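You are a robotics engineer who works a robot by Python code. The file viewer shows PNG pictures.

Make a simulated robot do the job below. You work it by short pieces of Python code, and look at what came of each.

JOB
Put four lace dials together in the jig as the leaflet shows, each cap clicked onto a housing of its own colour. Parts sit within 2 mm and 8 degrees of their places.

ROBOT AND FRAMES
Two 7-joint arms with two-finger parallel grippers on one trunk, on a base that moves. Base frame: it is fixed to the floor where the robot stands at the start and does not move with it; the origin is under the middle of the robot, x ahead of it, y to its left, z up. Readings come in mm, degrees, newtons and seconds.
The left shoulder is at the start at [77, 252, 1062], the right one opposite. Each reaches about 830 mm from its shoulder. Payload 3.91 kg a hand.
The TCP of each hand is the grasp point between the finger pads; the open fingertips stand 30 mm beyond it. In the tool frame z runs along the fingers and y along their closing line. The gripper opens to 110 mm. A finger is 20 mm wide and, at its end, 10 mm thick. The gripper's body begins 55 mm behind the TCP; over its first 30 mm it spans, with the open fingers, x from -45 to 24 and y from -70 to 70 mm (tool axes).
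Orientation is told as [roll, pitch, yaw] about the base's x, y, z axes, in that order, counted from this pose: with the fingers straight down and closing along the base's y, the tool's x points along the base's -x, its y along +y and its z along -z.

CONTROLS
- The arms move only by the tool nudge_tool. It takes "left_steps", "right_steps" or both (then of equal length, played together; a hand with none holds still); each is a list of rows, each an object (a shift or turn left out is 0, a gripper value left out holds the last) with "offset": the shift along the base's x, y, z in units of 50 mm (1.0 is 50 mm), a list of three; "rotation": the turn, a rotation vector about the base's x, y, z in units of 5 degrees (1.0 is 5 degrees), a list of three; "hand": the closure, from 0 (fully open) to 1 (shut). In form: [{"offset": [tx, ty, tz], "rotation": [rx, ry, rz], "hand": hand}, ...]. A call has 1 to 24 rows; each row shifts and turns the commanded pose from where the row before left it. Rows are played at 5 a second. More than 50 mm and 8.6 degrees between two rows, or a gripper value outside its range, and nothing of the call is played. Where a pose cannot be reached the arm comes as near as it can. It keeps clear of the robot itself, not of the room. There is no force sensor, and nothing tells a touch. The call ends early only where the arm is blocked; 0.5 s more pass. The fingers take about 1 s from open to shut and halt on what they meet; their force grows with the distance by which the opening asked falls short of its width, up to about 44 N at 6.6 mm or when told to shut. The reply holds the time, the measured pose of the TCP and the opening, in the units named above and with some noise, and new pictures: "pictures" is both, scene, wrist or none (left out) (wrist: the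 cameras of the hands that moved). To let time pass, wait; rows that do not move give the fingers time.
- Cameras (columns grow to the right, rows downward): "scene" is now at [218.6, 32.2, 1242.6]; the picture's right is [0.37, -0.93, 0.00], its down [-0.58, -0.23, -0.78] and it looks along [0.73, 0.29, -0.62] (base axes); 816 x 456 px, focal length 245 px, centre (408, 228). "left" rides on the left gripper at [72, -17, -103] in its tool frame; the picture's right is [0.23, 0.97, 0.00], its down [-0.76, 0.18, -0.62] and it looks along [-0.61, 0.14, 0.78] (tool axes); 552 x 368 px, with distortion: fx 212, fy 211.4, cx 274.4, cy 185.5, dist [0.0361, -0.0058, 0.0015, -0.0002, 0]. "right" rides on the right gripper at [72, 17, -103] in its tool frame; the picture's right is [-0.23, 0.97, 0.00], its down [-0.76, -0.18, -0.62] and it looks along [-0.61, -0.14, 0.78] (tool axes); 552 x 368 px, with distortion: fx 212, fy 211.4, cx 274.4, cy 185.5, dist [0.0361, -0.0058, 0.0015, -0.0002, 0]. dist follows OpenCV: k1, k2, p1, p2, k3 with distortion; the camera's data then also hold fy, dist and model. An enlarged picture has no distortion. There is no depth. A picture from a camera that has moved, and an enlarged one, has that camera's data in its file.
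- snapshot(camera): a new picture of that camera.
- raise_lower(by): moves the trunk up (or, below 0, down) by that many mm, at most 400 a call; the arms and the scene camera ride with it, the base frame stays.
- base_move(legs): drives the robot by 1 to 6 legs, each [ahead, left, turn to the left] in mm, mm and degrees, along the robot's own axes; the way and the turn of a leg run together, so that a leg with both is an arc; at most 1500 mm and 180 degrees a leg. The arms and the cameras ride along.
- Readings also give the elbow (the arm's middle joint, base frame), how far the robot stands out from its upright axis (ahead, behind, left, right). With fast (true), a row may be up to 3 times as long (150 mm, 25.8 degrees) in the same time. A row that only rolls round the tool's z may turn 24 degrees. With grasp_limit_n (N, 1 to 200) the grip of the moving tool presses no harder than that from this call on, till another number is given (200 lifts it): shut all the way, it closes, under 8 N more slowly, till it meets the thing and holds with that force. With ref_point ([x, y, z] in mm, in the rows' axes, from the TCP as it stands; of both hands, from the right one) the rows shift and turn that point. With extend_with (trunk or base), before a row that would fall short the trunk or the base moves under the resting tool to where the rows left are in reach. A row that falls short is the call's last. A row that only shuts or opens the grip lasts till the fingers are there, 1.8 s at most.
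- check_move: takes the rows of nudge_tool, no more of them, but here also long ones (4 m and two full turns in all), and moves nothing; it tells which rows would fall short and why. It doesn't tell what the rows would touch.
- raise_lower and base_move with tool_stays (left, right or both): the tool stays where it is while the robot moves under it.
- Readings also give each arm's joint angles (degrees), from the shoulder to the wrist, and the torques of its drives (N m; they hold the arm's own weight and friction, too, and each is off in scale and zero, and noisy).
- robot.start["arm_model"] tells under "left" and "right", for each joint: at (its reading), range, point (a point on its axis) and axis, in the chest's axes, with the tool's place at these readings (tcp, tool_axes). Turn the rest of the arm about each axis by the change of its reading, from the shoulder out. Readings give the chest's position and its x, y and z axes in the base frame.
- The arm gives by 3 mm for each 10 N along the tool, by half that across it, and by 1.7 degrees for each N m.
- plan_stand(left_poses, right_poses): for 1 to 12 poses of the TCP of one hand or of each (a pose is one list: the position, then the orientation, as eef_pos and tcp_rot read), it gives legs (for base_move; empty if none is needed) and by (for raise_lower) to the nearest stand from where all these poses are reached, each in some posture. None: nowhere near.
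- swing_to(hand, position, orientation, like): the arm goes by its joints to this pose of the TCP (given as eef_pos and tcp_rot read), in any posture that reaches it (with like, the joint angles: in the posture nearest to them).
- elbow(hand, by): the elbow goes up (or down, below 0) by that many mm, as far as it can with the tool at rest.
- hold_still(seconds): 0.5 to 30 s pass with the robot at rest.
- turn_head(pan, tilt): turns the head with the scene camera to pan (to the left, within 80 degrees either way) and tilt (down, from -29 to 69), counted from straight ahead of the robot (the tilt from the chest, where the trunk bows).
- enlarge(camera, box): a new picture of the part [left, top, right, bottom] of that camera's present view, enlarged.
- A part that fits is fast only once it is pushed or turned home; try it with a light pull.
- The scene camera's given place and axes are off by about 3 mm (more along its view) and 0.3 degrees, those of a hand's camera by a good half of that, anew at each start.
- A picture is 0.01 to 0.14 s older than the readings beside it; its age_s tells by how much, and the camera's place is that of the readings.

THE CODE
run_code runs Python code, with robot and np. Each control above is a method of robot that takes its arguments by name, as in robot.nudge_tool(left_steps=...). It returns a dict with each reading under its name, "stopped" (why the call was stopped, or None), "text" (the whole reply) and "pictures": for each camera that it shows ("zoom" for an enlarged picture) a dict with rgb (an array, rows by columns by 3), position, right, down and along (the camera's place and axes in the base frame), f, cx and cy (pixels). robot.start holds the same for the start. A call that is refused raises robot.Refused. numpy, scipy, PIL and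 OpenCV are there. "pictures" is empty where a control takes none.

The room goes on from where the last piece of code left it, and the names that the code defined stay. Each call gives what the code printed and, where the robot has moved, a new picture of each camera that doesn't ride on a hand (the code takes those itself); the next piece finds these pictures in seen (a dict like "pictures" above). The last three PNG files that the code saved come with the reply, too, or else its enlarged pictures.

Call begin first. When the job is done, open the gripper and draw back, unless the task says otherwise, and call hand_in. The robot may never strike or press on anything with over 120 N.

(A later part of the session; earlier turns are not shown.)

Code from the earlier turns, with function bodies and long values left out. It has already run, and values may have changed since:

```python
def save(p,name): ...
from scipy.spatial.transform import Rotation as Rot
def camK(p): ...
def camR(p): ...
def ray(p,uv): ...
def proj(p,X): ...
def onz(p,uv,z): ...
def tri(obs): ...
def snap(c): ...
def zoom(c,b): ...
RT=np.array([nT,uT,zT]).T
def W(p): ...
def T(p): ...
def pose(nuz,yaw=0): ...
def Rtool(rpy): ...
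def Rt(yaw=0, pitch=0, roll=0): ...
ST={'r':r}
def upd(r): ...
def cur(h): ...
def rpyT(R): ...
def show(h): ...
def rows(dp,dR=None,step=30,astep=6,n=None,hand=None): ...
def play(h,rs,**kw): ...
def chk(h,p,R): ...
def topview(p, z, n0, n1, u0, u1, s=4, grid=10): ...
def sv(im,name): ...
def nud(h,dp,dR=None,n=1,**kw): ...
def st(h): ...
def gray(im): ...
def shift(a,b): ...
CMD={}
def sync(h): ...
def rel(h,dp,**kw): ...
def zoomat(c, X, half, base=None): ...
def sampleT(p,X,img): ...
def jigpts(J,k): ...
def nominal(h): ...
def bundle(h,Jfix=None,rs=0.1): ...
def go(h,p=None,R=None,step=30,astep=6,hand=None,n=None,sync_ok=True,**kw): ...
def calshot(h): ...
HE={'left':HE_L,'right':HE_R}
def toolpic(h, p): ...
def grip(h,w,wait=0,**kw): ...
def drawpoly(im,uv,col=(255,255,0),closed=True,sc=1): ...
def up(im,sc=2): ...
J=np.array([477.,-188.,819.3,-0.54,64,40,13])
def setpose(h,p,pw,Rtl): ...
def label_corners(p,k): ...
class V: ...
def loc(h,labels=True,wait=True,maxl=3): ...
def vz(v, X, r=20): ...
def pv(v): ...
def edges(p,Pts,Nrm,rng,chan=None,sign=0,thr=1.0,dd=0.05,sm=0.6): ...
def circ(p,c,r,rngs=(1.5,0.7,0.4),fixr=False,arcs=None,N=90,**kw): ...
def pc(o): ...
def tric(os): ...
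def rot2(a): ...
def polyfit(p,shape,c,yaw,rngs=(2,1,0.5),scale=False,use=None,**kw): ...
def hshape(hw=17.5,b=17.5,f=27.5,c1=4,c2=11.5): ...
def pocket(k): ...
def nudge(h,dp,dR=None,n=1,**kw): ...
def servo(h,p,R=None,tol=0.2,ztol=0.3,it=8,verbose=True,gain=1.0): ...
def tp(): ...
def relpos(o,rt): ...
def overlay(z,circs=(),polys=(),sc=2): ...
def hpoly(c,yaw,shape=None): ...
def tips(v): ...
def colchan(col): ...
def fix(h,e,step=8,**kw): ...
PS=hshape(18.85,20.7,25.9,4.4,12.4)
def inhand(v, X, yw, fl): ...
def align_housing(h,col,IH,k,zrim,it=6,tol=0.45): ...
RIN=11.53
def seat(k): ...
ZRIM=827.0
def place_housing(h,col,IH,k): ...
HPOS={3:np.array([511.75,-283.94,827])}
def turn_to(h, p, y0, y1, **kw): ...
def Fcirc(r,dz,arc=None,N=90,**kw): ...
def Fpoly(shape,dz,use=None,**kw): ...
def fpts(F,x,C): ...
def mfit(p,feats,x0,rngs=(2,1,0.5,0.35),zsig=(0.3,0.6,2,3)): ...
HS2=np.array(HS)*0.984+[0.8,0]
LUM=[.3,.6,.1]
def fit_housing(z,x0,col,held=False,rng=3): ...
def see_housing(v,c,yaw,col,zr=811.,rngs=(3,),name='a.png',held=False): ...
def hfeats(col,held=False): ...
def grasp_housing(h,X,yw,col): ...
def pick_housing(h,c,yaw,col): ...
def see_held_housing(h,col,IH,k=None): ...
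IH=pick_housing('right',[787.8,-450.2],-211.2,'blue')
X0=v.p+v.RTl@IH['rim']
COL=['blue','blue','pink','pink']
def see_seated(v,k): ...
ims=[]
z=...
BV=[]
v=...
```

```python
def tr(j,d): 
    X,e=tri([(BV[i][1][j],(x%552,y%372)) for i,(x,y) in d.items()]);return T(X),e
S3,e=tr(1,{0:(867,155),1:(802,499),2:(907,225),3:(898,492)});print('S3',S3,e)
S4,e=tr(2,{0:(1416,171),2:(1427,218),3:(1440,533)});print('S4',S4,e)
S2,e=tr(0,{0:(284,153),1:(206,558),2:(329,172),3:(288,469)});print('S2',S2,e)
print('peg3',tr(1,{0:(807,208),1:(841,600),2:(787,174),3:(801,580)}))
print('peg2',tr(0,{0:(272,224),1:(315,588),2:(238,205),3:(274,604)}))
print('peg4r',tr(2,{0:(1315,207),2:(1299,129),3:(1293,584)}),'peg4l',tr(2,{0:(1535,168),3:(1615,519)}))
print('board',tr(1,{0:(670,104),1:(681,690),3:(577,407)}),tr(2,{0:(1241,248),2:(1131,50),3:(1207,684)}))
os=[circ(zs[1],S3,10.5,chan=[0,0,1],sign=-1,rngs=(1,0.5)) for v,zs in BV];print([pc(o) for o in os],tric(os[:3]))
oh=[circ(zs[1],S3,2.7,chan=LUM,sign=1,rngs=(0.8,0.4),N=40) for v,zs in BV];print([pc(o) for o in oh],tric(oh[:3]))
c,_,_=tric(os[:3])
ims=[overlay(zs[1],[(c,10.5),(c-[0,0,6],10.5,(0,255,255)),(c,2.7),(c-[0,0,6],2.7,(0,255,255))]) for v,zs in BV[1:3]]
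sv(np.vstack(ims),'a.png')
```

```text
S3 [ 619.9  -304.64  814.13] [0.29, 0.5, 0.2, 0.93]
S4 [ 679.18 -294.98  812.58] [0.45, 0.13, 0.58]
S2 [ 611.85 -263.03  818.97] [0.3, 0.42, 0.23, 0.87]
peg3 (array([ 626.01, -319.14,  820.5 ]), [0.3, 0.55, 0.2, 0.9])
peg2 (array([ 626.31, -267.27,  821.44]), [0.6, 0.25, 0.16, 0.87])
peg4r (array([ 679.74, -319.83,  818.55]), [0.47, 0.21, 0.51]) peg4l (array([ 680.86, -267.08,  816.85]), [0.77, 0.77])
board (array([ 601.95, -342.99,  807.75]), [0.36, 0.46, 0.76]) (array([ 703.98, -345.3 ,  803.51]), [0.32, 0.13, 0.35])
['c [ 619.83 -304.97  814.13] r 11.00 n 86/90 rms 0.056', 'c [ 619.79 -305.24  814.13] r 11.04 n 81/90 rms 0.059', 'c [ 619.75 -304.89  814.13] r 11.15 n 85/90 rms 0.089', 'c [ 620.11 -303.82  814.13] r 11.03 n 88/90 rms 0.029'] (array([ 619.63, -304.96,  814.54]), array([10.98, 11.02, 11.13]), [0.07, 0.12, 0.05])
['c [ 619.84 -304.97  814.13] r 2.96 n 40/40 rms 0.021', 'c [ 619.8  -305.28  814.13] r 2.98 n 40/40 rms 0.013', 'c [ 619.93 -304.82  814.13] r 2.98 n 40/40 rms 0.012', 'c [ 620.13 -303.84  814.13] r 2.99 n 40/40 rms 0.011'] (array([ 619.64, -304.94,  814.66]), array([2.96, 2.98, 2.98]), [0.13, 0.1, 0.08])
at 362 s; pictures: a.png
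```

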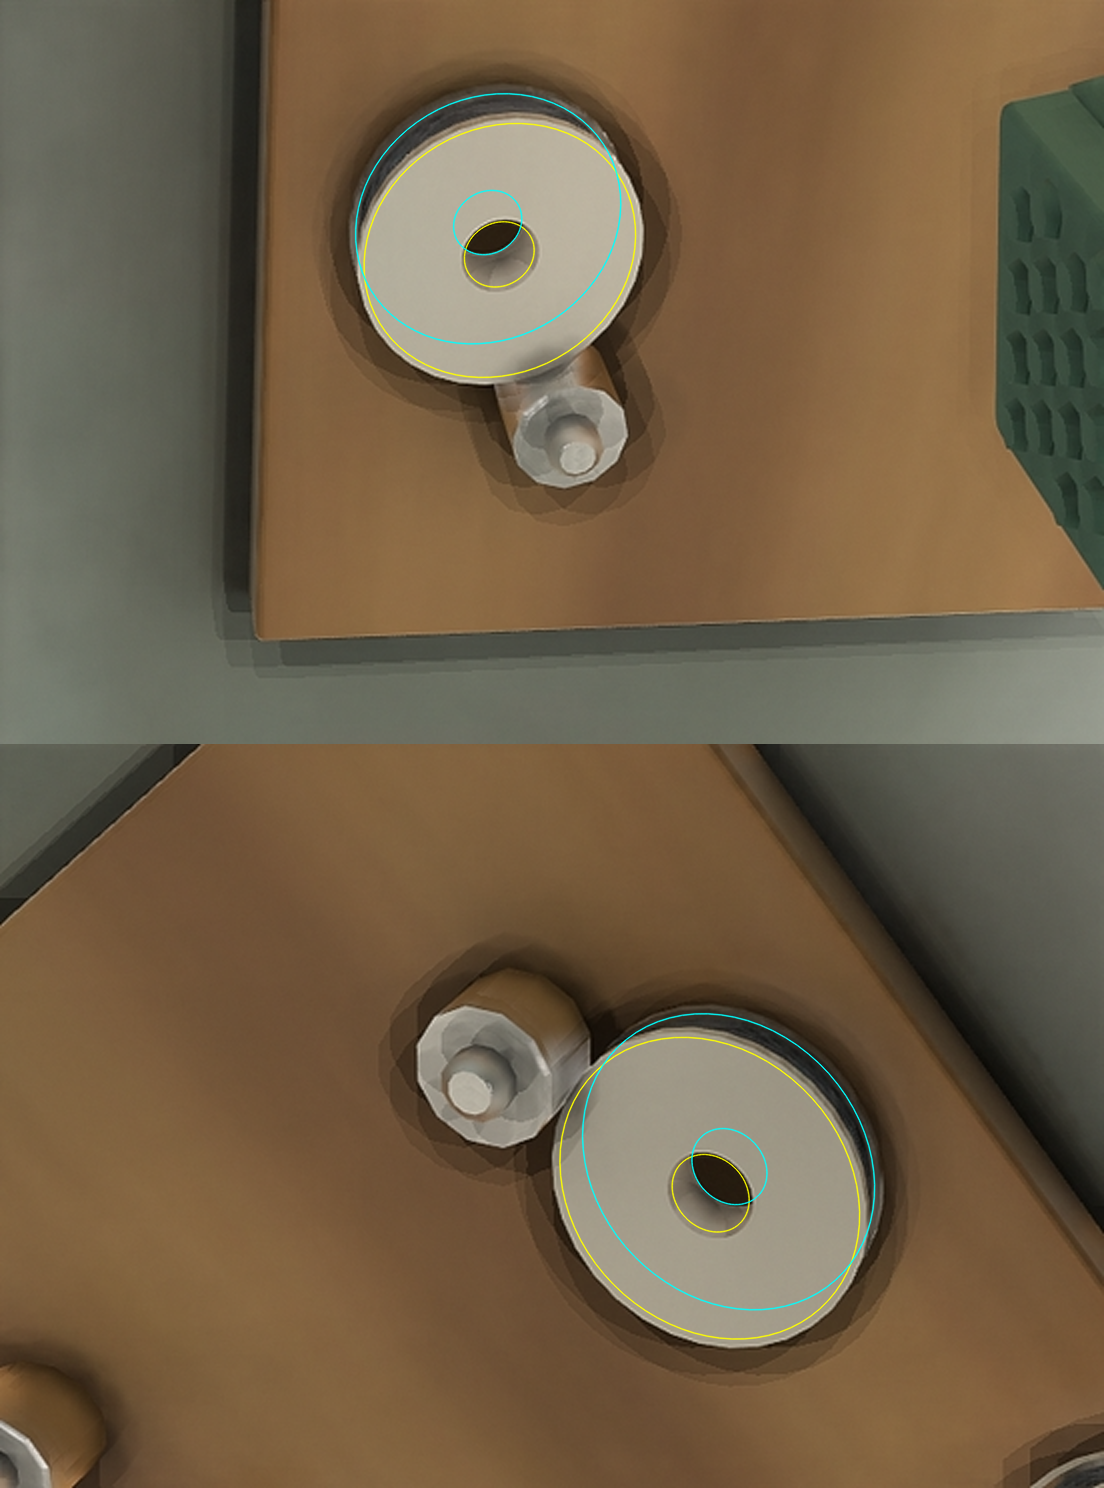

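```python
def frame(t):
    a=np.array([t[0],t[1],1.]);a/=np.linalg.norm(a);e1=np.cross([0,1,0],a);e1/=np.linalg.norm(e1);return np.c_[e1,np.cross(a,e1),a]
def ring(c,t,r,dz=0,N=73):
    th=np.linspace(0,2*np.pi,N);return np.array(c)+np.c_[r*np.cos(th),r*np.sin(th),np.full(N,dz)]@frame(t).T
def cfit(ps,feats,c0,t0=(0,0),rngs=(2,1,0.5,0.35),zsig=(0.3,0.6,2,3),tsig=(1e-3,)*4):
    if isinstance(ps,dict): ps=[ps]
    x=np.r_[c0,t0].astype(float);x0=x.copy()
    for rng,zs,ts in zip(rngs,zsig,tsig):
        D=[];Fm=frame(x[3:])
        for p in ps:
            C=T(p['position']);Cl=(C-x[:3])@Fm
            for F in feats:
                pts,nr=fpts(F,np.zeros(4),Cl)
                Pw=x[:3]+np.c_[pts,np.full(len(pts),F['dz'])]@Fm.T;Nw=np.c_[nr,np.zeros(len(pts))]@Fm.T
                off,stg=edges(p,Pw,Nw,min(rng,F.get('maxr',9)),**F['kw']);ok=~np.isnan(off)
                D.append((F,C,(Pw+off[:,None]*Nw)[ok]-C,len(pts)))
        def f(y,split=False):
            o=[];G=frame(y[3:])
            for F,C,d,N in D:
                Cl=(C-y[:3])@G;dl=d@G;Q=Cl[:2]+dl[:,:2]*((F['dz']-Cl[2])/dl[:,2:])
                o.append(np.linalg.norm(Q,axis=1)-F['r'])
            return o if split else np.concatenate(o)
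        from scipy.optimize import least_squares as ls
        sc=0.1*max(1,1.5*rng)
        def g(y):
            r=f(y);r=np.sign(r)*sc*np.sqrt(np.log1p((r/sc)**2));return np.r_[r,(y[2]-x0[2])/zs*0.1,(y[3:]-x0[3:])/ts*0.1]
        x=ls(g,x).x
    o=V();o.x=x;o.c=x[:3].copy();o.t=x[3:].copy();rs=f(x,True);o.inl=[(int((abs(r)<0.2).sum()),d[3]) for r,d in zip(rs,D)]
    o.med=np.array([np.median(r) if len(r) else np.nan for r in rs]);o.n=sum(a for a,b in o.inl);o.N=sum(b for a,b in o.inl);o.tilt=np.degrees(np.arctan(o.t))
    return o
def ov3(z,rings,sc=2):
    im=up(z['rgb'],sc)
    for i,Rg in enumerate(rings): drawpoly(im,proj(z,Rg@RT.T),[(255,255,0),(0,255,255),(0,255,0),(255,0,255)][i%4],sc=sc)
    return im
SP=[Fcirc(2.98,0,N=48,chan=LUM,sign=1),Fcirc(10.95,0,arc=(100,180),chan=[0,0,1],sign=-1),Fcirc(10.95,-0.8,arc=(0,80),chan=[0,0,1],sign=-1)]
o=cfit([zs[1] for v,zs in BV[:3]],SP,[619.7,-304.95,814.5],tsig=(1e-3,.1,.1,.1));print(o.c,o.tilt,o.inl,o.med)
o=cfit([zs[0] for v,zs in BV[:3]],SP,[611.7,-263.3,819.3],(-0.5,0.15),zsig=(1,2,3,3),tsig=(.1,.2,.2,.2));print(o.c,o.tilt,o.inl,o.med)
S2o=o
sv(np.vstack([np.hstack([ov3(BV[i][1][0],[ring(o.c,o.t,10.95),ring(o.c,o.t,10.95,-6.2),ring(o.c,o.t,2.98)],sc=1) for i in ii]) for ii in ((0,1),(2,3))]),'a.png')
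```

```text
[ 619.64 -304.93  814.86] [ 1.64 -0.59] [(25, 48), (38, 40), (40, 40), (48, 48), (29, 40), (21, 40), (48, 48), (38, 40), (27, 40)] [-0.07 -0.07 -0.02  0.    0.11  0.01  0.02  0.12  0.12]
[ 611.79 -263.43  819.01] [-29.83  14.55] [(23, 48), (40, 40), (33, 40), (22, 48), (40, 40), (40, 40), (19, 48), (30, 40), (40, 40)] [-0.05 -0.02  0.07 -0.13 -0.03  0.11 -0.22  0.08 -0.01]
at 362 s; pictures: a.png
```

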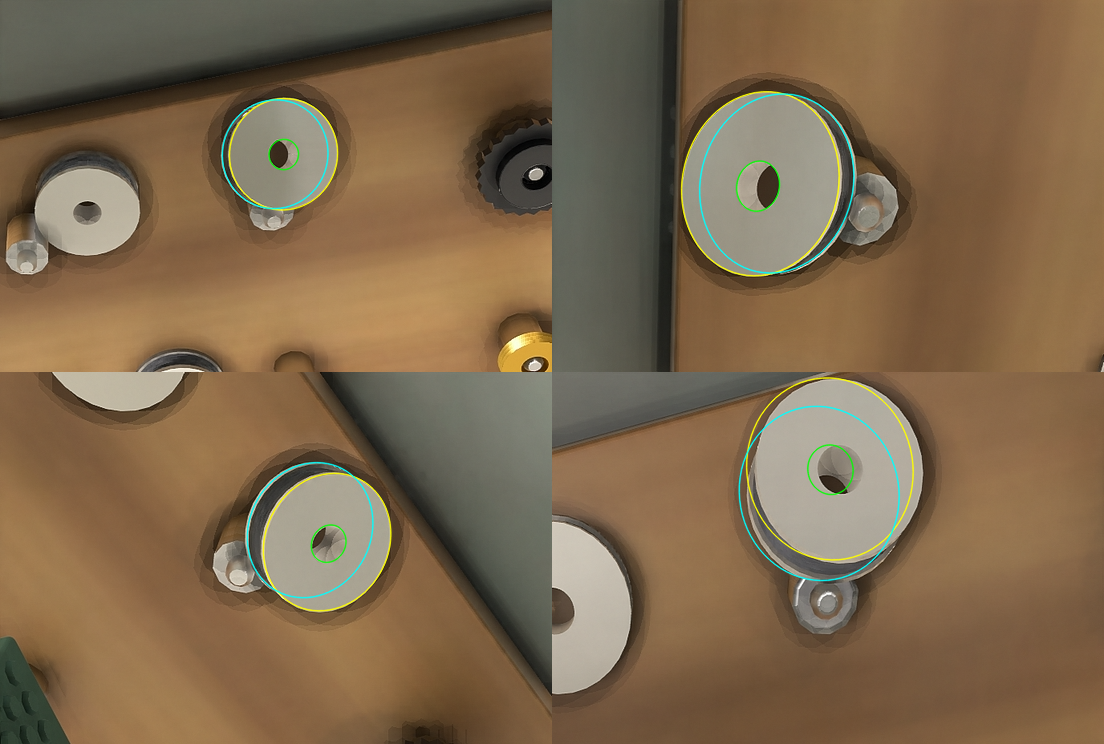

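```python
def axis_t(Rtl_T):
    a=-Rtl_T[:,2];return a[:2]/a[2]
def see_round(v,feats,c,t=(0,0),rng=2.5,tsig=1e-3,name='a.png',zr=20,minfrac=0.5,zs=2):
    z=vz(v,c,zr)
    o=cfit(z,feats,c,t,rngs=(rng,rng/2,0.5,0.35),zsig=(0.1,0.3,zs,zs),tsig=(1e-3,1e-3,tsig,tsig))
    o.z=z;o.loc=v.RTl.T@(o.c-tips(v))
    sv(ov3(z,[ring(o.c,o.t,F['r'],F['dz']) for F in feats]),name)
    print('part',o.c,'tilt',o.tilt,'in tool(from tips)',o.loc,o.inl,o.med)
    assert o.n>minfrac*o.N,'poor fit'
    return o
def approach(h,feats,c,depth,t=(0,0),hover=12,tol=0.6,tsig=1e-3,xoff=0,**kw):
    # hand stands above; bring tips to `depth` below the part's top face
    c=np.array(c,float)
    for i in range(3):
        v=loc(h,labels=False);o=see_round(v,feats,c,t,tsig=tsig,**kw);c=o.c;e=o.loc-[xoff,0,hover]
        if abs(e[:2]).max()<1.0 and abs(e[2])<2.5: break
        fix(h,v.RTl@e)
    for dep in (-2,depth):
        e=o.loc+[-xoff,0,dep];e[:2]=np.where(abs(e[:2])>0.6,e[:2]*0.7,0)
        if dep==depth: e[2]-=0.8
        fix(h,v.RTl@e,step=5);v=loc(h,labels=False);o=see_round(v,feats,c,t,tsig=tsig,**kw);c=o.c
    for i in range(6):
        e=o.loc+[-xoff,0,depth]
        if abs(e[:2]).max()<tol+.08*i and abs(e[2])<0.55+.08*i: break
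        fix(h,v.RTl@(e*0.7));v=loc(h,labels=False);o=see_round(v,feats,c,t,tsig=tsig,**kw);c=o.c
    return v,o
def resync(h):
    v=loc(h,labels=False);CMD[h]=[v.p.copy(),v.R.copy()];return v
grip('right',30)
go('right',[619.7,-305,885],Rt(-66));go('right',[619.7,-305,860]);
v,o=approach('right',SP,[619.7,-305,814.5],4.0)
```

```text
part [ 619.27 -303.53  815.32] tilt [-0.    0.01] in tool(from tips) [-1.4  -0.49 14.15] [(39, 48), (32, 40), (38, 40)] [-0.07 -0.01  0.03]
part [ 620.27 -303.74  815.94] tilt [0.   0.01] in tool(from tips) [ 0.46  0.4  13.15] [(42, 48), (31, 40), (40, 40)] [-0.07 -0.01  0.02]
part [ 620.32 -303.06  815.34] tilt [-0.    0.01] in tool(from tips) [0.81 0.39 0.25] [(26, 48), (32, 40), (39, 40)] [-0.09 -0.01  0.02]
part [ 620.58 -303.45  816.03] tilt [-0.    0.01] in tool(from tips) [ 0.79  0.41 -1.74] [(24, 48), (32, 40), (37, 40)] [-0.09 -0.01  0.03]
part [ 620.15 -303.58  815.42] tilt [-0.    0.01] in tool(from tips) [-0.16  0.01 -3.79] [(24, 48), (32, 40), (38, 40)] [-0.1  -0.01  0.03]
at 374 s; pictures: scene, a.png
```

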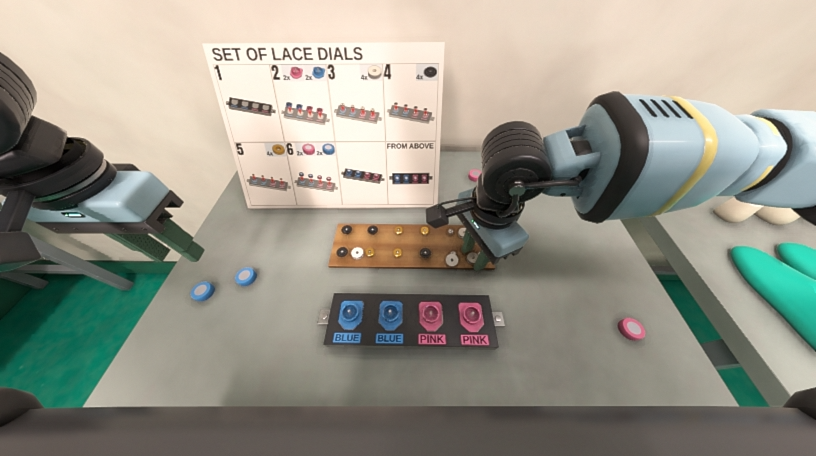

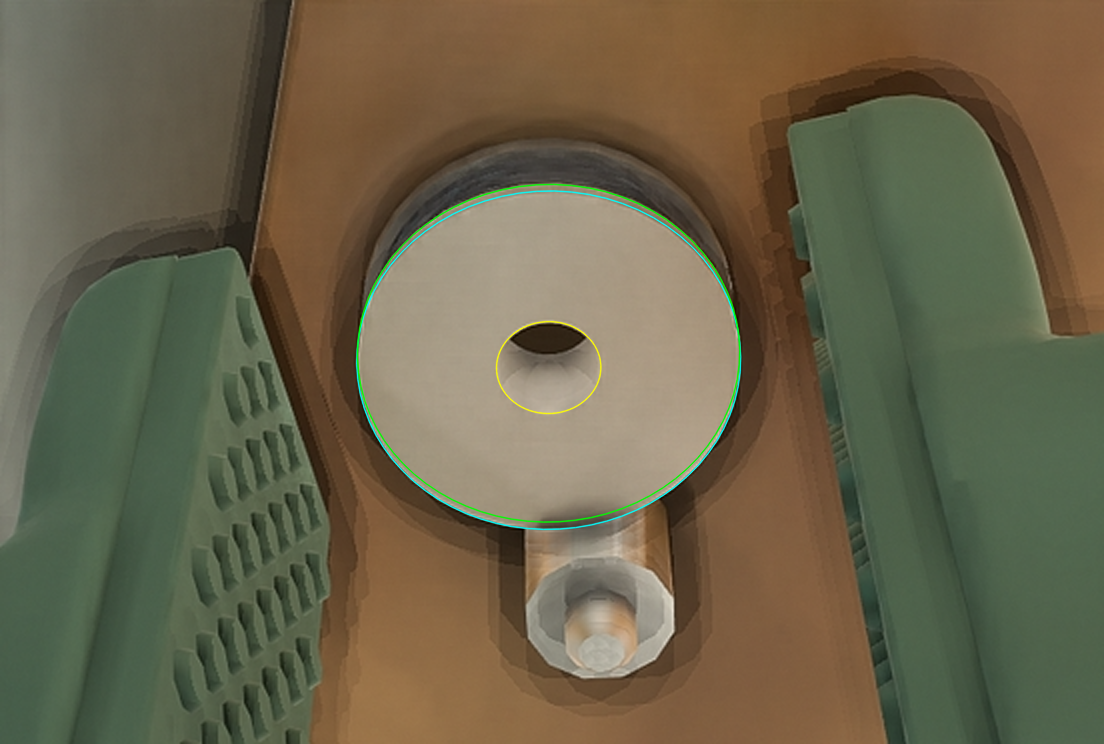

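```python
SP=[Fcirc(2.98,0,N=48,chan=LUM,sign=1),Fcirc(11.01,0,arc=(100,180),chan=[0,0,1],sign=-1),Fcirc(11.01,-0.8,arc=(0,80),chan=[0,0,1],sign=-1)]
def settle(h,feats,o,depth,t=(0,0),tol=0.6,xoff=0,**kw):
    v=loc(h,labels=False);o=see_round(v,feats,o.c,t,**kw)
    for i in range(6):
        e=o.loc+[-xoff,0,depth]
        if abs(e[:2]).max()<tol+.08*i and abs(e[2])<0.55+.08*i: break
        fix(h,v.RTl@(e*0.7));v=loc(h,labels=False);o=see_round(v,feats,o.c,t,**kw)
    return v,o
v,o=settle('right',SP,o,4.0)
def close_lift(h,feats,o,force=15,lift=(8,32),**kw):
    w=grip(h,0,wait=2,grasp_limit_n=force);print('width',w)
    v=loc(h,labels=False);a=-v.RTl[:,2]
    fix(h,a*lift[0],step=4);fix(h,[0,0,lift[1]],step=15)
    v=resync(h);l=o.loc*[1,0,1]
    o2=see_round(v,feats,tips(v)+v.RTl@l,axis_t(v.RTl),rng=1.5,tsig=0.1,**kw);print('w',ST['r'][h+'_gripper_width'],'tool tilt',np.degrees(np.arctan(axis_t(v.RTl))))
    return v,o2
v,o=close_lift('right',SP,o)
```

```text
part [ 620.31 -304.02  814.67] tilt [-0.    0.01] in tool(from tips) [-0.53 -0.07 -2.99] [(24, 48), (32, 40), (36, 40)] [-0.08 -0.01  0.02]
part [ 620.   -303.47  814.86] tilt [-0.    0.01] in tool(from tips) [-0.92  0.88 -4.  ] [(29, 48), (32, 40), (37, 40)] [-0.08 -0.01  0.03]
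part [ 621.08 -303.71  814.45] tilt [-0.    0.01] in tool(from tips) [-0.47 -0.04 -4.07] [(24, 48), (32, 40), (38, 40)] [-0.08 -0.01  0.03]
width 19.7
part [ 619.09 -305.82  855.18] tilt [ 0.61 -0.05] in tool(from tips) [ 0.09  0.06 -4.64] [(44, 48), (28, 40), (33, 40)] [-0.04 -0.02  0.03]
w 19.7 tool tilt [0.09 0.13]
at 381 s; pictures: scene, a.png
```

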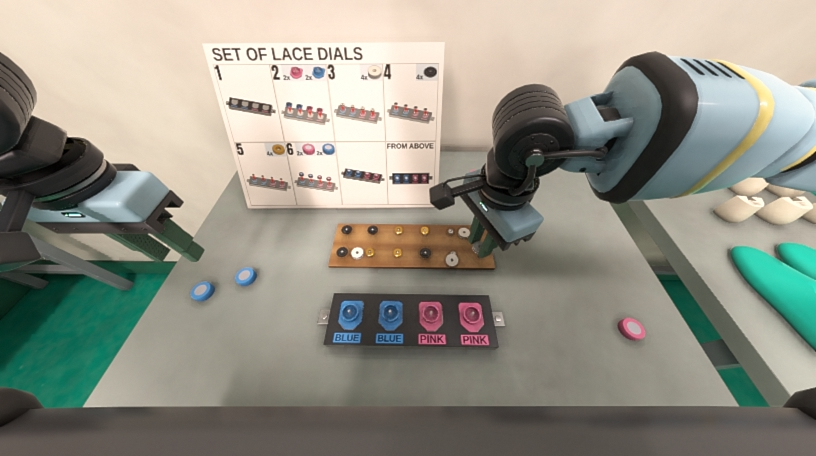

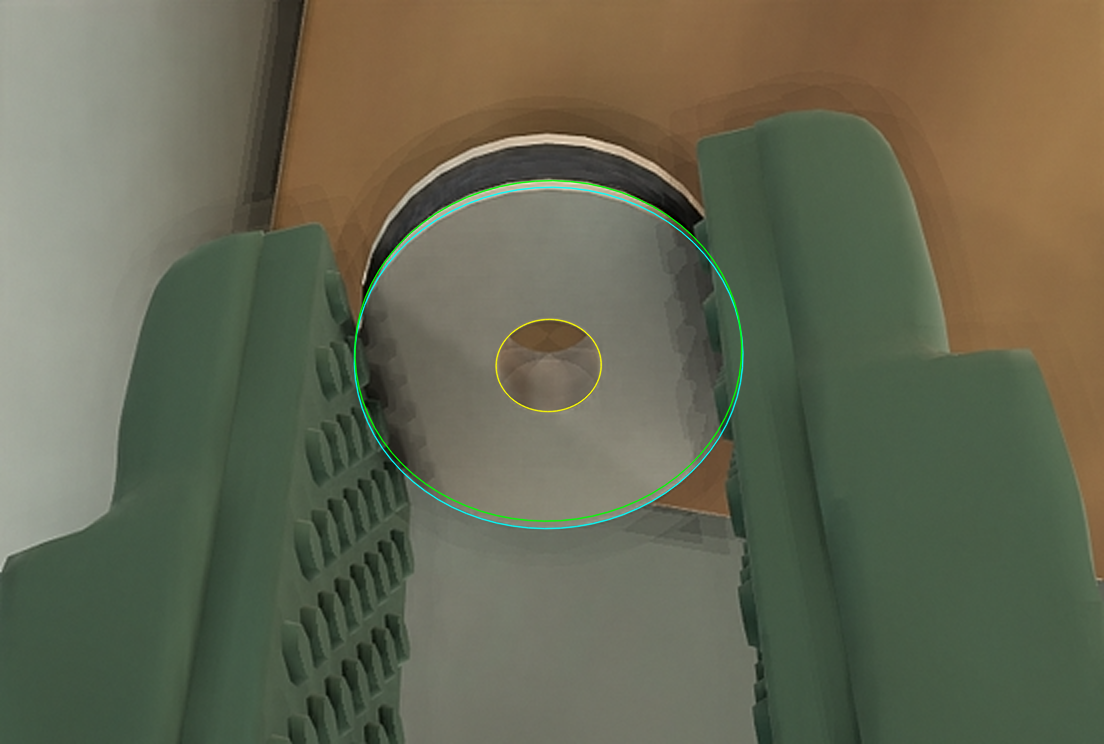

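```python
def on_ray(h,l,zl):
    # slide tool-frame point l (from tips) along the camera ray to depth zl
    C=HE[h]['t']-[0,0,30];return C+(l-C)*(zl-C[2])/(l[2]-C[2])
def see_held(h,feats,L,name='a.png',k=None,zr=20):
    v=loc(h);c0=tips(v)+v.RTl@L;z=vz(v,c0,zr)
    o=cfit(z,feats,c0,axis_t(v.RTl),rngs=(1.0,0.5,0.35),zsig=(0.02,0.02,0.02),tsig=(1e-3,)*3)
    o.loc=v.RTl.T@(o.c-tips(v));o.z=z
    rg=[ring(o.c,o.t,F['r'],F['dz']) for F in feats]
    im=ov3(z,rg)
    if k is not None:
        drawpoly(im,proj(z,ring(HPOS[k]*[1,1,0]+[0,0,833.4],(0,0),1.2)@RT.T),(255,0,0),sc=2)
        drawpoly(im,proj(z,ring(HPOS[k]*[1,1,0]+[0,0,827],(0,0),11.53)@RT.T),(255,0,0),sc=2)
    sv(im,name);o.im=im
    o.err=(HPOS[k][:2]-o.c[:2]) if k is not None else None
    print('top',o.c,'err',o.err,'loc',o.loc,o.inl,'tips z %.2f'%tips(v)[2],'rpy',rpyT(v.R),'nl',v.nl,'cmd-true z %.2f'%(CMD[h][0]-v.p)[2])
    assert v.nl>0
    return v,o
def hover(h,feats,L,k,ztop,tol=0.45,it=7,yaw=0,**kw):
    pk=HPOS[k];zt=ztop-L[2]*-1+30   # TCP z
    zt=ztop+L[2]+30
    go(h,[pk[0],pk[1],max(CMD[h][0][2],zt+18)],Rt(yaw));go(h,[pk[0],pk[1],zt+6],step=12)
    for i in range(it):
        v,o=see_held(h,feats,L,k=k,**kw);e=np.r_[o.err,ztop-o.c[2]]
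        dR=Rt(yaw)@v.R.T;big=np.degrees(Rot.from_matrix(dR).magnitude())>0.5
        if abs(e[:2]).max()<tol+0.04*i and abs(e[2])<0.8 and not(big and i<2): break
        if i<it-1: nudge(h,e*(1 if i==0 else 0.65),dR if (big and i<2) else None)
    return v,o
def lower(h,feats,L,k,ztips,v,o,step=1.6,**kw):
    off=(CMD[h][0]-v.p)[2];ims=[o.im]
    for i in range(14):
        dz=tips(v)[2]-ztips
        if dz<0.6: break
        e=np.where(abs(o.err)>0.6,o.err*0.55,0)
        nudge(h,[e[0],e[1],-min(step,max(dz,0.7))]);v,o=see_held(h,feats,L,k=k,**kw);ims.append(o.im)
        if (CMD[h][0]-v.p)[2]<off-2.6: print('BLOCKED');break
        if np.linalg.norm(o.loc[:2]-L[:2])>0.7: print('SHIFTED');break
    return v,o
L=on_ray('right',o.loc,-4.1);print(L)
go('right',CMD['right'][0]*[1,1,0]+[0,0,890])
v,o=hover('right',SP,L,0,833.4+6.5+1.8)
```

```text
[-0.22 -0.   -4.1 ]
top [514.8  -91.35 848.25] err [-0.53 -0.67] loc [-0.2   0.01 -4.1 ] [(48, 48), (35, 40), (31, 40)] tips z 844.15 rpy [-0.17 -0.22  0.06] nl 3 cmd-true z -0.55
top [515.8  -91.26 842.19] err [-1.53 -0.76] loc [-0.2   0.01 -4.1 ] [(48, 48), (35, 40), (33, 40)] tips z 838.09 rpy [-0.16 -0.14  0.07] nl 3 cmd-true z -1.04
top [513.73 -92.31 841.26] err [0.54 0.29] loc [-0.2   0.01 -4.1 ] [(47, 48), (34, 40), (33, 40)] tips z 837.15 rpy [-0.13 -0.13  0.07] nl 3 cmd-true z -0.42
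top [514.75 -92.3  842.25] err [-0.48  0.28] loc [-0.2   0.01 -4.1 ] [(48, 48), (35, 40), (33, 40)] tips z 838.14 rpy [-0.14 -0.15  0.06] nl 3 cmd-true z -1.13
at 389 s; pictures: scene, a.png
```

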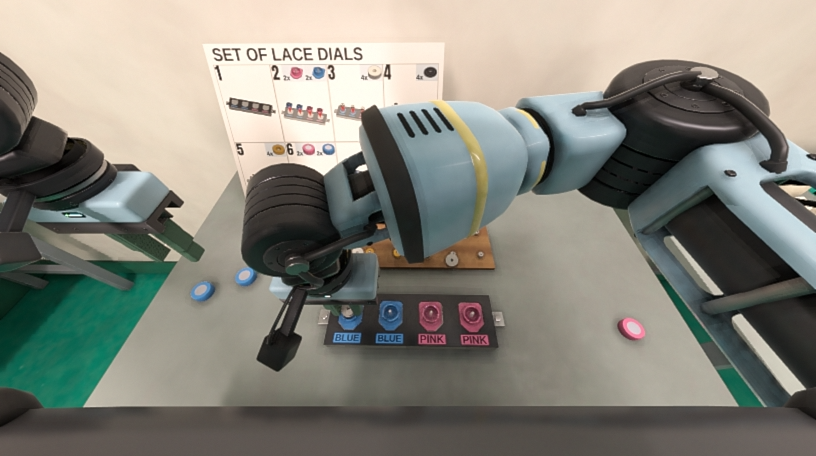

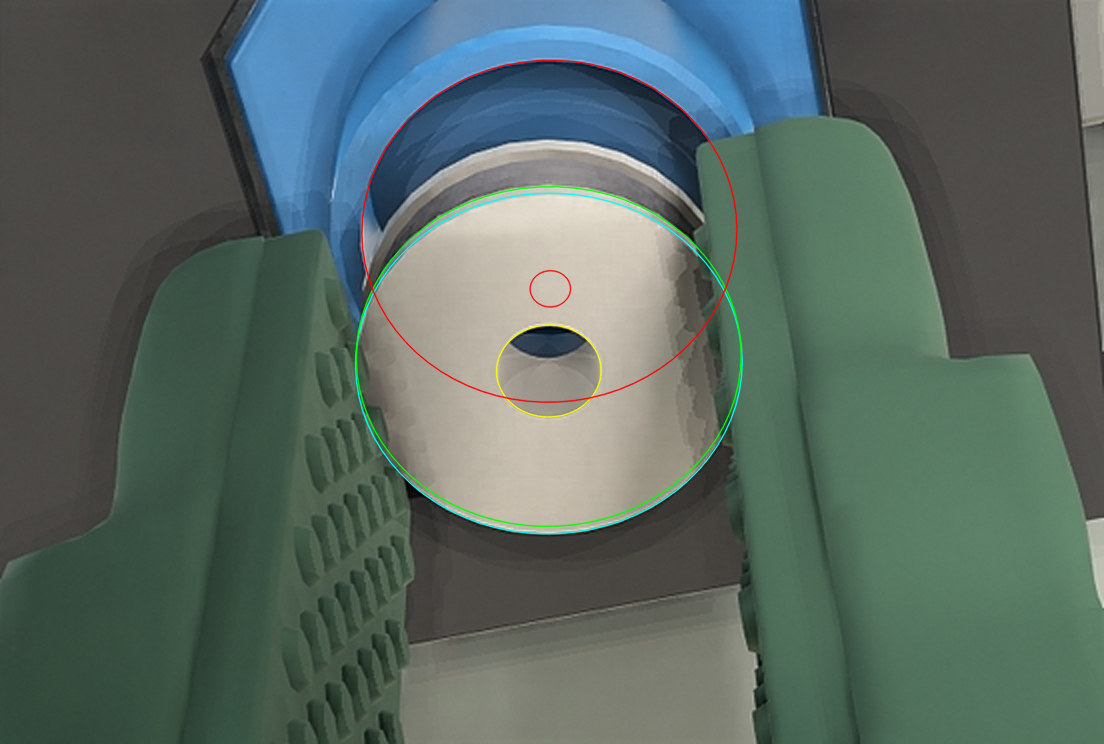

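```python
v,o=lower('right',SP,L,0,828.0,v,o)
```

```text
top [514.77 -91.31 840.78] err [-0.51 -0.71] loc [-0.2   0.01 -4.1 ] [(48, 48), (35, 40), (33, 40)] tips z 836.67 rpy [-0.14 -0.16  0.07] nl 3 cmd-true z -1.25
top [513.73 -92.28 839.11] err [0.54 0.26] loc [-0.21  0.01 -4.1 ] [(48, 48), (33, 40), (32, 40)] tips z 835.01 rpy [-0.14 -0.08  0.07] nl 3 cmd-true z -1.19
top [513.79 -92.32 836.55] err [0.48 0.3 ] loc [-0.2   0.01 -4.1 ] [(48, 48), (33, 40), (32, 40)] tips z 832.45 rpy [-0.19 -0.17  0.07] nl 3 cmd-true z -0.23
top [513.8  -92.31 835.12] err [0.46 0.3 ] loc [-0.2   0.01 -4.1 ] [(48, 48), (34, 40), (32, 40)] tips z 831.02 rpy [-0.16 -0.13  0.06] nl 3 cmd-true z -0.40
top [513.82 -92.31 833.59] err [0.45 0.29] loc [-0.2   0.01 -4.1 ] [(48, 48), (35, 40), (31, 40)] tips z 829.49 rpy [-0.17 -0.12  0.07] nl 3 cmd-true z -0.47
top [514.42 -92.26 831.78] err [-0.15  0.24] loc [-0.2   0.01 -4.1 ] [(48, 48), (33, 40), (32, 40)] tips z 827.68 rpy [-0.18 -0.19  0.07] nl 3 cmd-true z -0.15
at 396 s; pictures: scene, a.png
```

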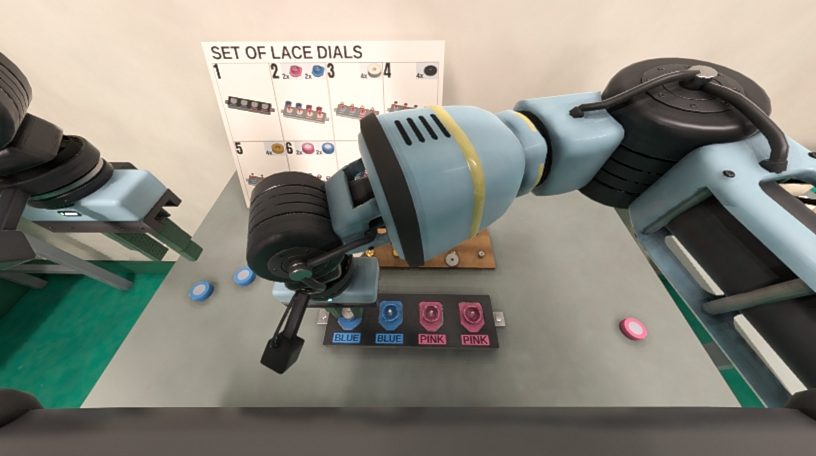

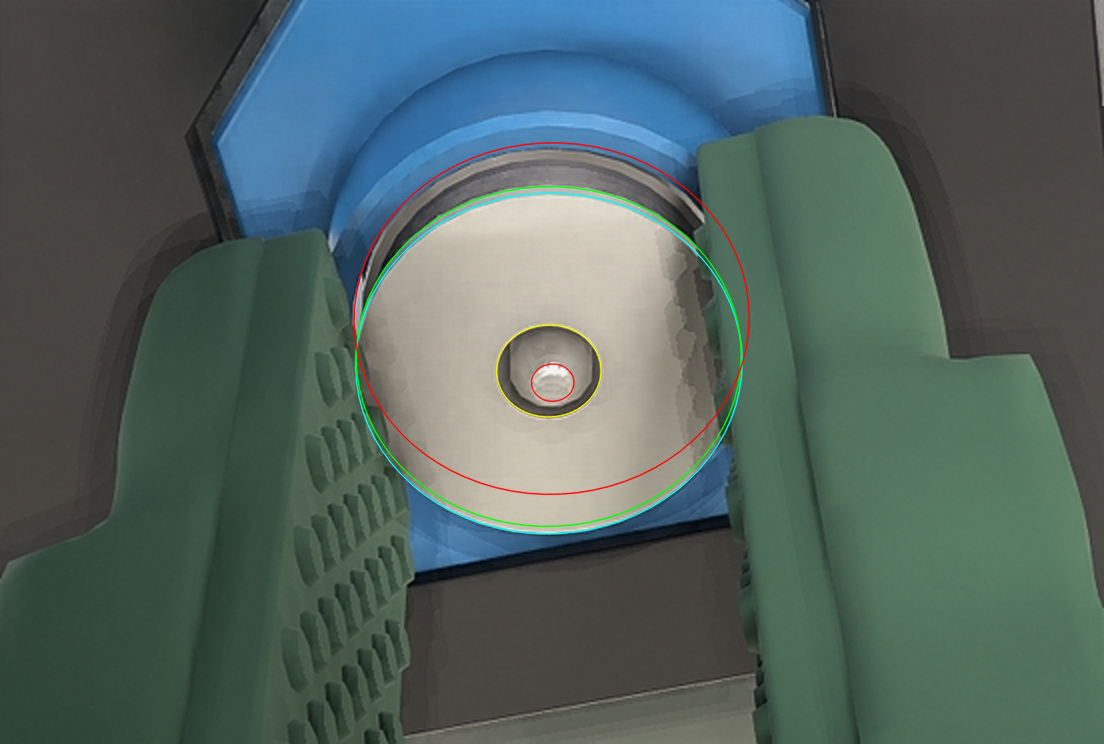

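```python
def release(h,w=30,up=22):
    grip(h,w,wait=2);fix(h,[0,0,8],step=4);fix(h,[10,0,up-8],step=10)
RIMF=[Fcirc(RIN,0,arc=(0,95),chan=LUM,sign=1),Fcirc(RIN,0,arc=(96,180),thr=0.6)]
release('right',32);v=loc('right');z=vz(v,HPOS[0],20);save(z,'b.png')
o=cfit(z,[Fcirc(2.98,0,N=48,chan=LUM,sign=1),Fcirc(11.01,0,arc=(100,180),chan=[1,0,0],sign=-1)],[*HPOS[0][:2],825],rngs=(1,.5,.35),zsig=(1,2,2));print(o.c,o.inl)
sv(ov3(z,[ring(o.c,o.t,11.0),ring(o.c,o.t,2.98),ring(HPOS[0],(0,0),11.53)]),'a.png')
```

```text
[514.75 -92.38 824.5 ] [(38, 48), (40, 40)]
at 399 s; pictures: scene, b.png, a.png
```

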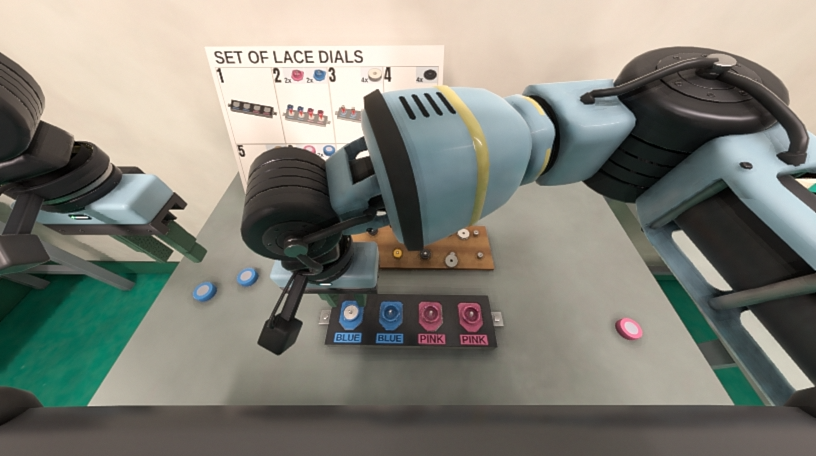

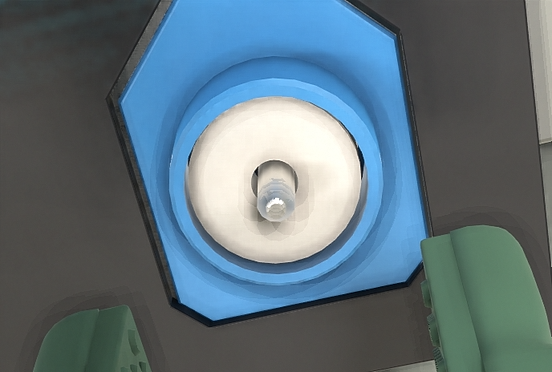

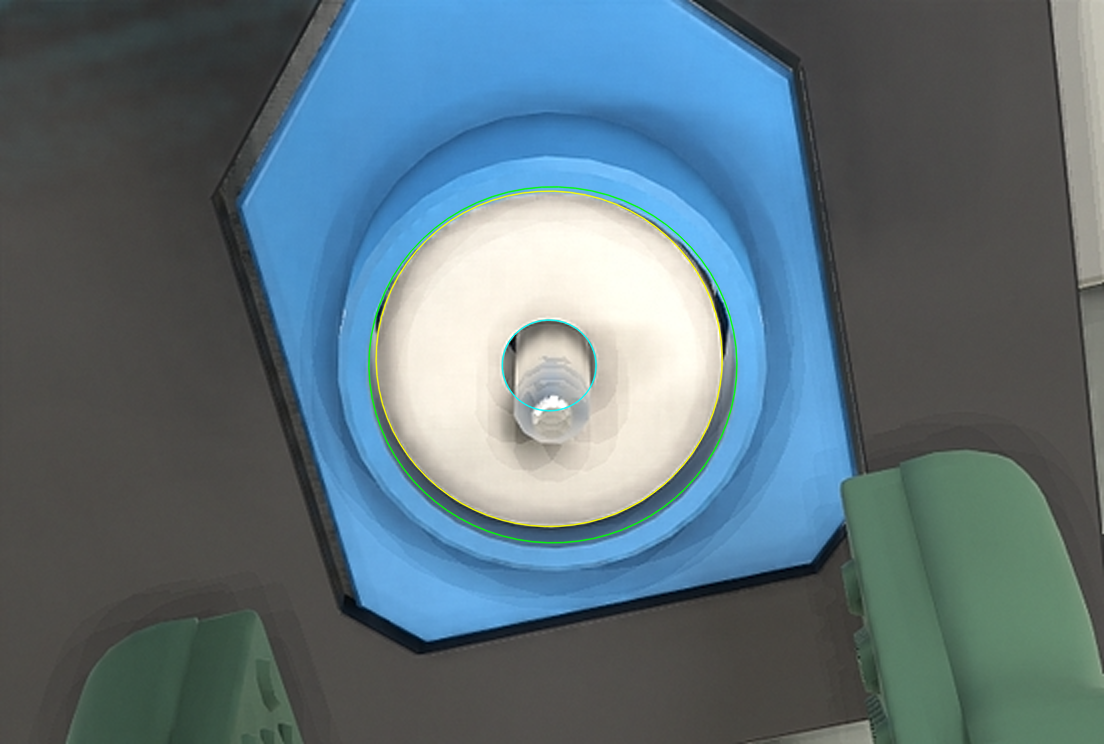

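```python
def remeasure(v,k,update=True):
    X=HPOS[k];z=vz(v,[X[0],X[1],ZRIM-3],30)
    ch=colchan(COL[k])
    f=polyfit(z,HS2,[X[0],X[1],818.5],J[3],chan=ch,sign=-1,rngs=(1.0,0.6,0.4))
    o=cfit(z,[Fcirc(RIN,0,arc=(0,180),thr=0.6)],[X[0],X[1],ZRIM],rngs=(0.6,0.4),zsig=(.01,.01))
    print('housing',k,'flange',f.c[:2]-X[:2],round(f.yaw,2),f.n,'rim',o.c[:2]-X[:2],o.inl)
    return f,o
f,o2=remeasure(v,0)
HPOS[0][:2]=o2.c[:2];HPOS[0][2]=827
for k in range(4): HPOS[k][2]=827
grip('right',30)
go('right',[530,-92,895]);go('right',[679.2,-294,890],Rt(-80));go('right',[679.2,-294,860]);
v,o=approach('right',SP,[679.3,-294.5,814.5],4.0)
```

```text
housing 0 flange [ 0.12 -0.07] -0.52 184 rim [ 0.29 -0.13] [(79, 90)]
part [ 677.84 -294.7   815.6 ] tilt [0.   0.01] in tool(from tips) [ 0.15 -3.17 15.88] [(37, 48), (40, 40), (40, 40)] [-0.06  0.    0.02]
part [ 678.54 -293.93  815.03] tilt [0.   0.01] in tool(from tips) [-1.3   0.2  10.87] [(29, 48), (40, 40), (38, 40)] [-0.07 -0.01  0.02]
part [ 678.65 -293.95  814.87] tilt [0.   0.01] in tool(from tips) [-0.31  0.36 12.97] [(35, 48), (40, 40), (38, 40)] [-0.07 -0.    0.02]
part [ 678.29 -294.44  814.84] tilt [0.   0.01] in tool(from tips) [-0.2  -0.43  1.7 ] [(26, 48), (40, 40), (39, 40)] [-0.08 -0.01  0.03]
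part [ 678.42 -294.14  814.41] tilt [-0.    0.02] in tool(from tips) [-1.   -1.21 -3.84] [(24, 48), (40, 40), (32, 40)] [-0.09 -0.    0.04]
part [ 678.62 -295.07  815.25] tilt [-0.    0.02] in tool(from tips) [-0.15 -0.04 -3.81] [(22, 48), (40, 40), (34, 40)] [-0.08  0.    0.03]
at 412 s; pictures: scene, a.png
```

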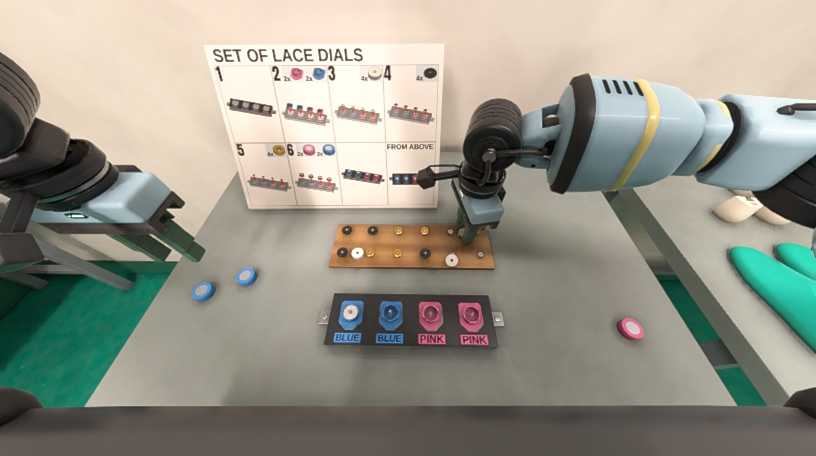

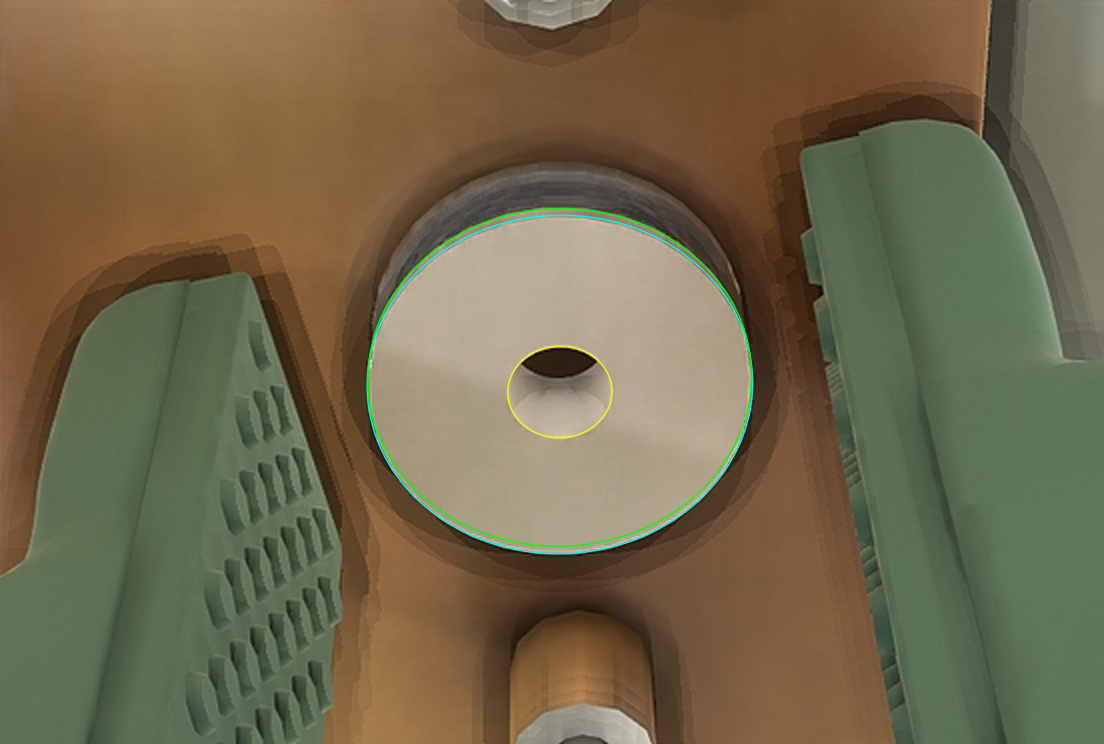

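```python
def put_spool(h,k,o,v,zl):
    L=on_ray(h,o.loc,zl);print('L',L)
    go(h,CMD[h][0]*[1,1,0]+[0,0,890])
    v,o=hover(h,SP,L,k,833.4+6+2)
    v,o=lower(h,SP,L,k,828.0,v,o);sv(o.im,'b.png')
    return v,o,L
def check_spool(h,k):
    v=loc(h);z=vz(v,HPOS[k],20)
    o=cfit(z,[Fcirc(2.98,0,N=48,chan=LUM,sign=1),Fcirc(11.01,0,arc=(100,180),chan=[1,0,0] if k<2 else [0,1,0],sign=-1)],[*HPOS[k][:2],824.5],rngs=(1,.5,.35),zsig=(1,2,2));print('spool',k,o.c,o.inl)
    f,o2=remeasure(v,k)
    if o2.n>60: HPOS[k][:2]=o2.c[:2]
    sv(ov3(z,[ring(o.c,o.t,11.0),ring(o.c,o.t,2.98),ring(HPOS[k],(0,0),11.53)]),'a.png')
zl=o.loc[2];v,o=close_lift('right',SP,o)
v,o,L=put_spool('right',1,o,v,zl)
if tips(v)[2]<828.8:
    release('right',32);check_spool('right',1)
```

```text
width 20.6
part [ 677.6  -295.23  855.91] tilt [-0.11  0.26] in tool(from tips) [-0.19 -0.03 -4.26] [(41, 48), (30, 40), (34, 40)] [-0.02 -0.02  0.02]
w 20.6 tool tilt [-0.15  0.37]
L [-0.44 -0.08 -3.81]
top [ 513.09 -156.47  847.71] err [0.76 0.46] loc [-0.45 -0.08 -3.82] [(37, 48), (34, 40), (38, 40)] tips z 843.90 rpy [-0.13  0.27  0.1 ] nl 3 cmd-true z -0.31
top [ 514.75 -155.39  841.05] err [-0.9  -0.62] loc [-0.46 -0.07 -3.82] [(44, 48), (32, 40), (38, 40)] tips z 837.24 rpy [-0.15  0.28  0.08] nl 3 cmd-true z 0.04
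top [ 514.76 -155.45  841.06] err [-0.91 -0.56] loc [-0.46 -0.08 -3.82] [(43, 48), (32, 40), (38, 40)] tips z 837.25 rpy [-0.16  0.29  0.07] nl 3 cmd-true z 0.25
top [ 514.83 -156.49  842.05] err [-0.98  0.48] loc [-0.46 -0.08 -3.82] [(41, 48), (34, 40), (37, 40)] tips z 838.24 rpy [-0.12  0.35  0.09] nl 3 cmd-true z -0.52
top [ 512.73 -155.43  841.15] err [ 1.12 -0.58] loc [-0.45 -0.08 -3.82] [(45, 48), (32, 40), (38, 40)] tips z 837.33 rpy [-0.14  0.19  0.1 ] nl 3 cmd-true z -0.04
top [ 513.74 -155.47  841.09] err [ 0.1  -0.54] loc [-0.45 -0.08 -3.82] [(41, 48), (32, 40), (38, 40)] tips z 837.28 rpy [-0.11  0.24  0.09] nl 3 cmd-true z 0.18
top [ 513.77 -155.46  840.06] err [ 0.08 -0.55] loc [-0.46 -0.08 -3.82] [(45, 48), (31, 40), (37, 40)] tips z 836.25 rpy [-0.11  0.29  0.09] nl 3 cmd-true z -0.39
top [ 514.74 -156.45  838.03] err [-0.89  0.44] loc [-0.46 -0.08 -3.82] [(41, 48), (32, 40), (38, 40)] tips z 834.22 rpy [-0.14  0.27  0.08] nl 3 cmd-true z 0.05
top [ 513.7  -156.46  837.02] err [0.15 0.45] loc [-0.46 -0.08 -3.82] [(47, 48), (32, 40), (38, 40)] tips z 833.20 rpy [-0.11  0.28  0.09] nl 3 cmd-true z -0.54
top [ 513.67 -156.39  834.97] err [0.18 0.38] loc [-0.46 -0.08 -3.82] [(47, 48), (31, 40), (38, 40)] tips z 831.16 rpy [-0.11  0.28  0.1 ] nl 3 cmd-true z -0.10
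top [ 513.66 -157.39  833.92] err [0.19 1.38] loc [-0.46 -0.08 -3.82] [(47, 48), (31, 40), (38, 40)] tips z 830.10 rpy [-0.13  0.31  0.09] nl 3 cmd-true z -0.64
top [ 513.62 -156.37  831.92] err [0.22 0.36] loc [-0.45 -0.08 -3.82] [(48, 48), (30, 40), (37, 40)] tips z 828.10 rpy [-0.13  0.25  0.1 ] nl 3 cmd-true z -0.24
spool 1 [ 513.67 -156.66  824.08] [(30, 48), (37, 40)]
housing 1 flange [-0.43 -0.65] -0.44 186 rim [-0.37 -0.74] [(85, 90)]
at 435 s; pictures: scene, b.png, a.png
```

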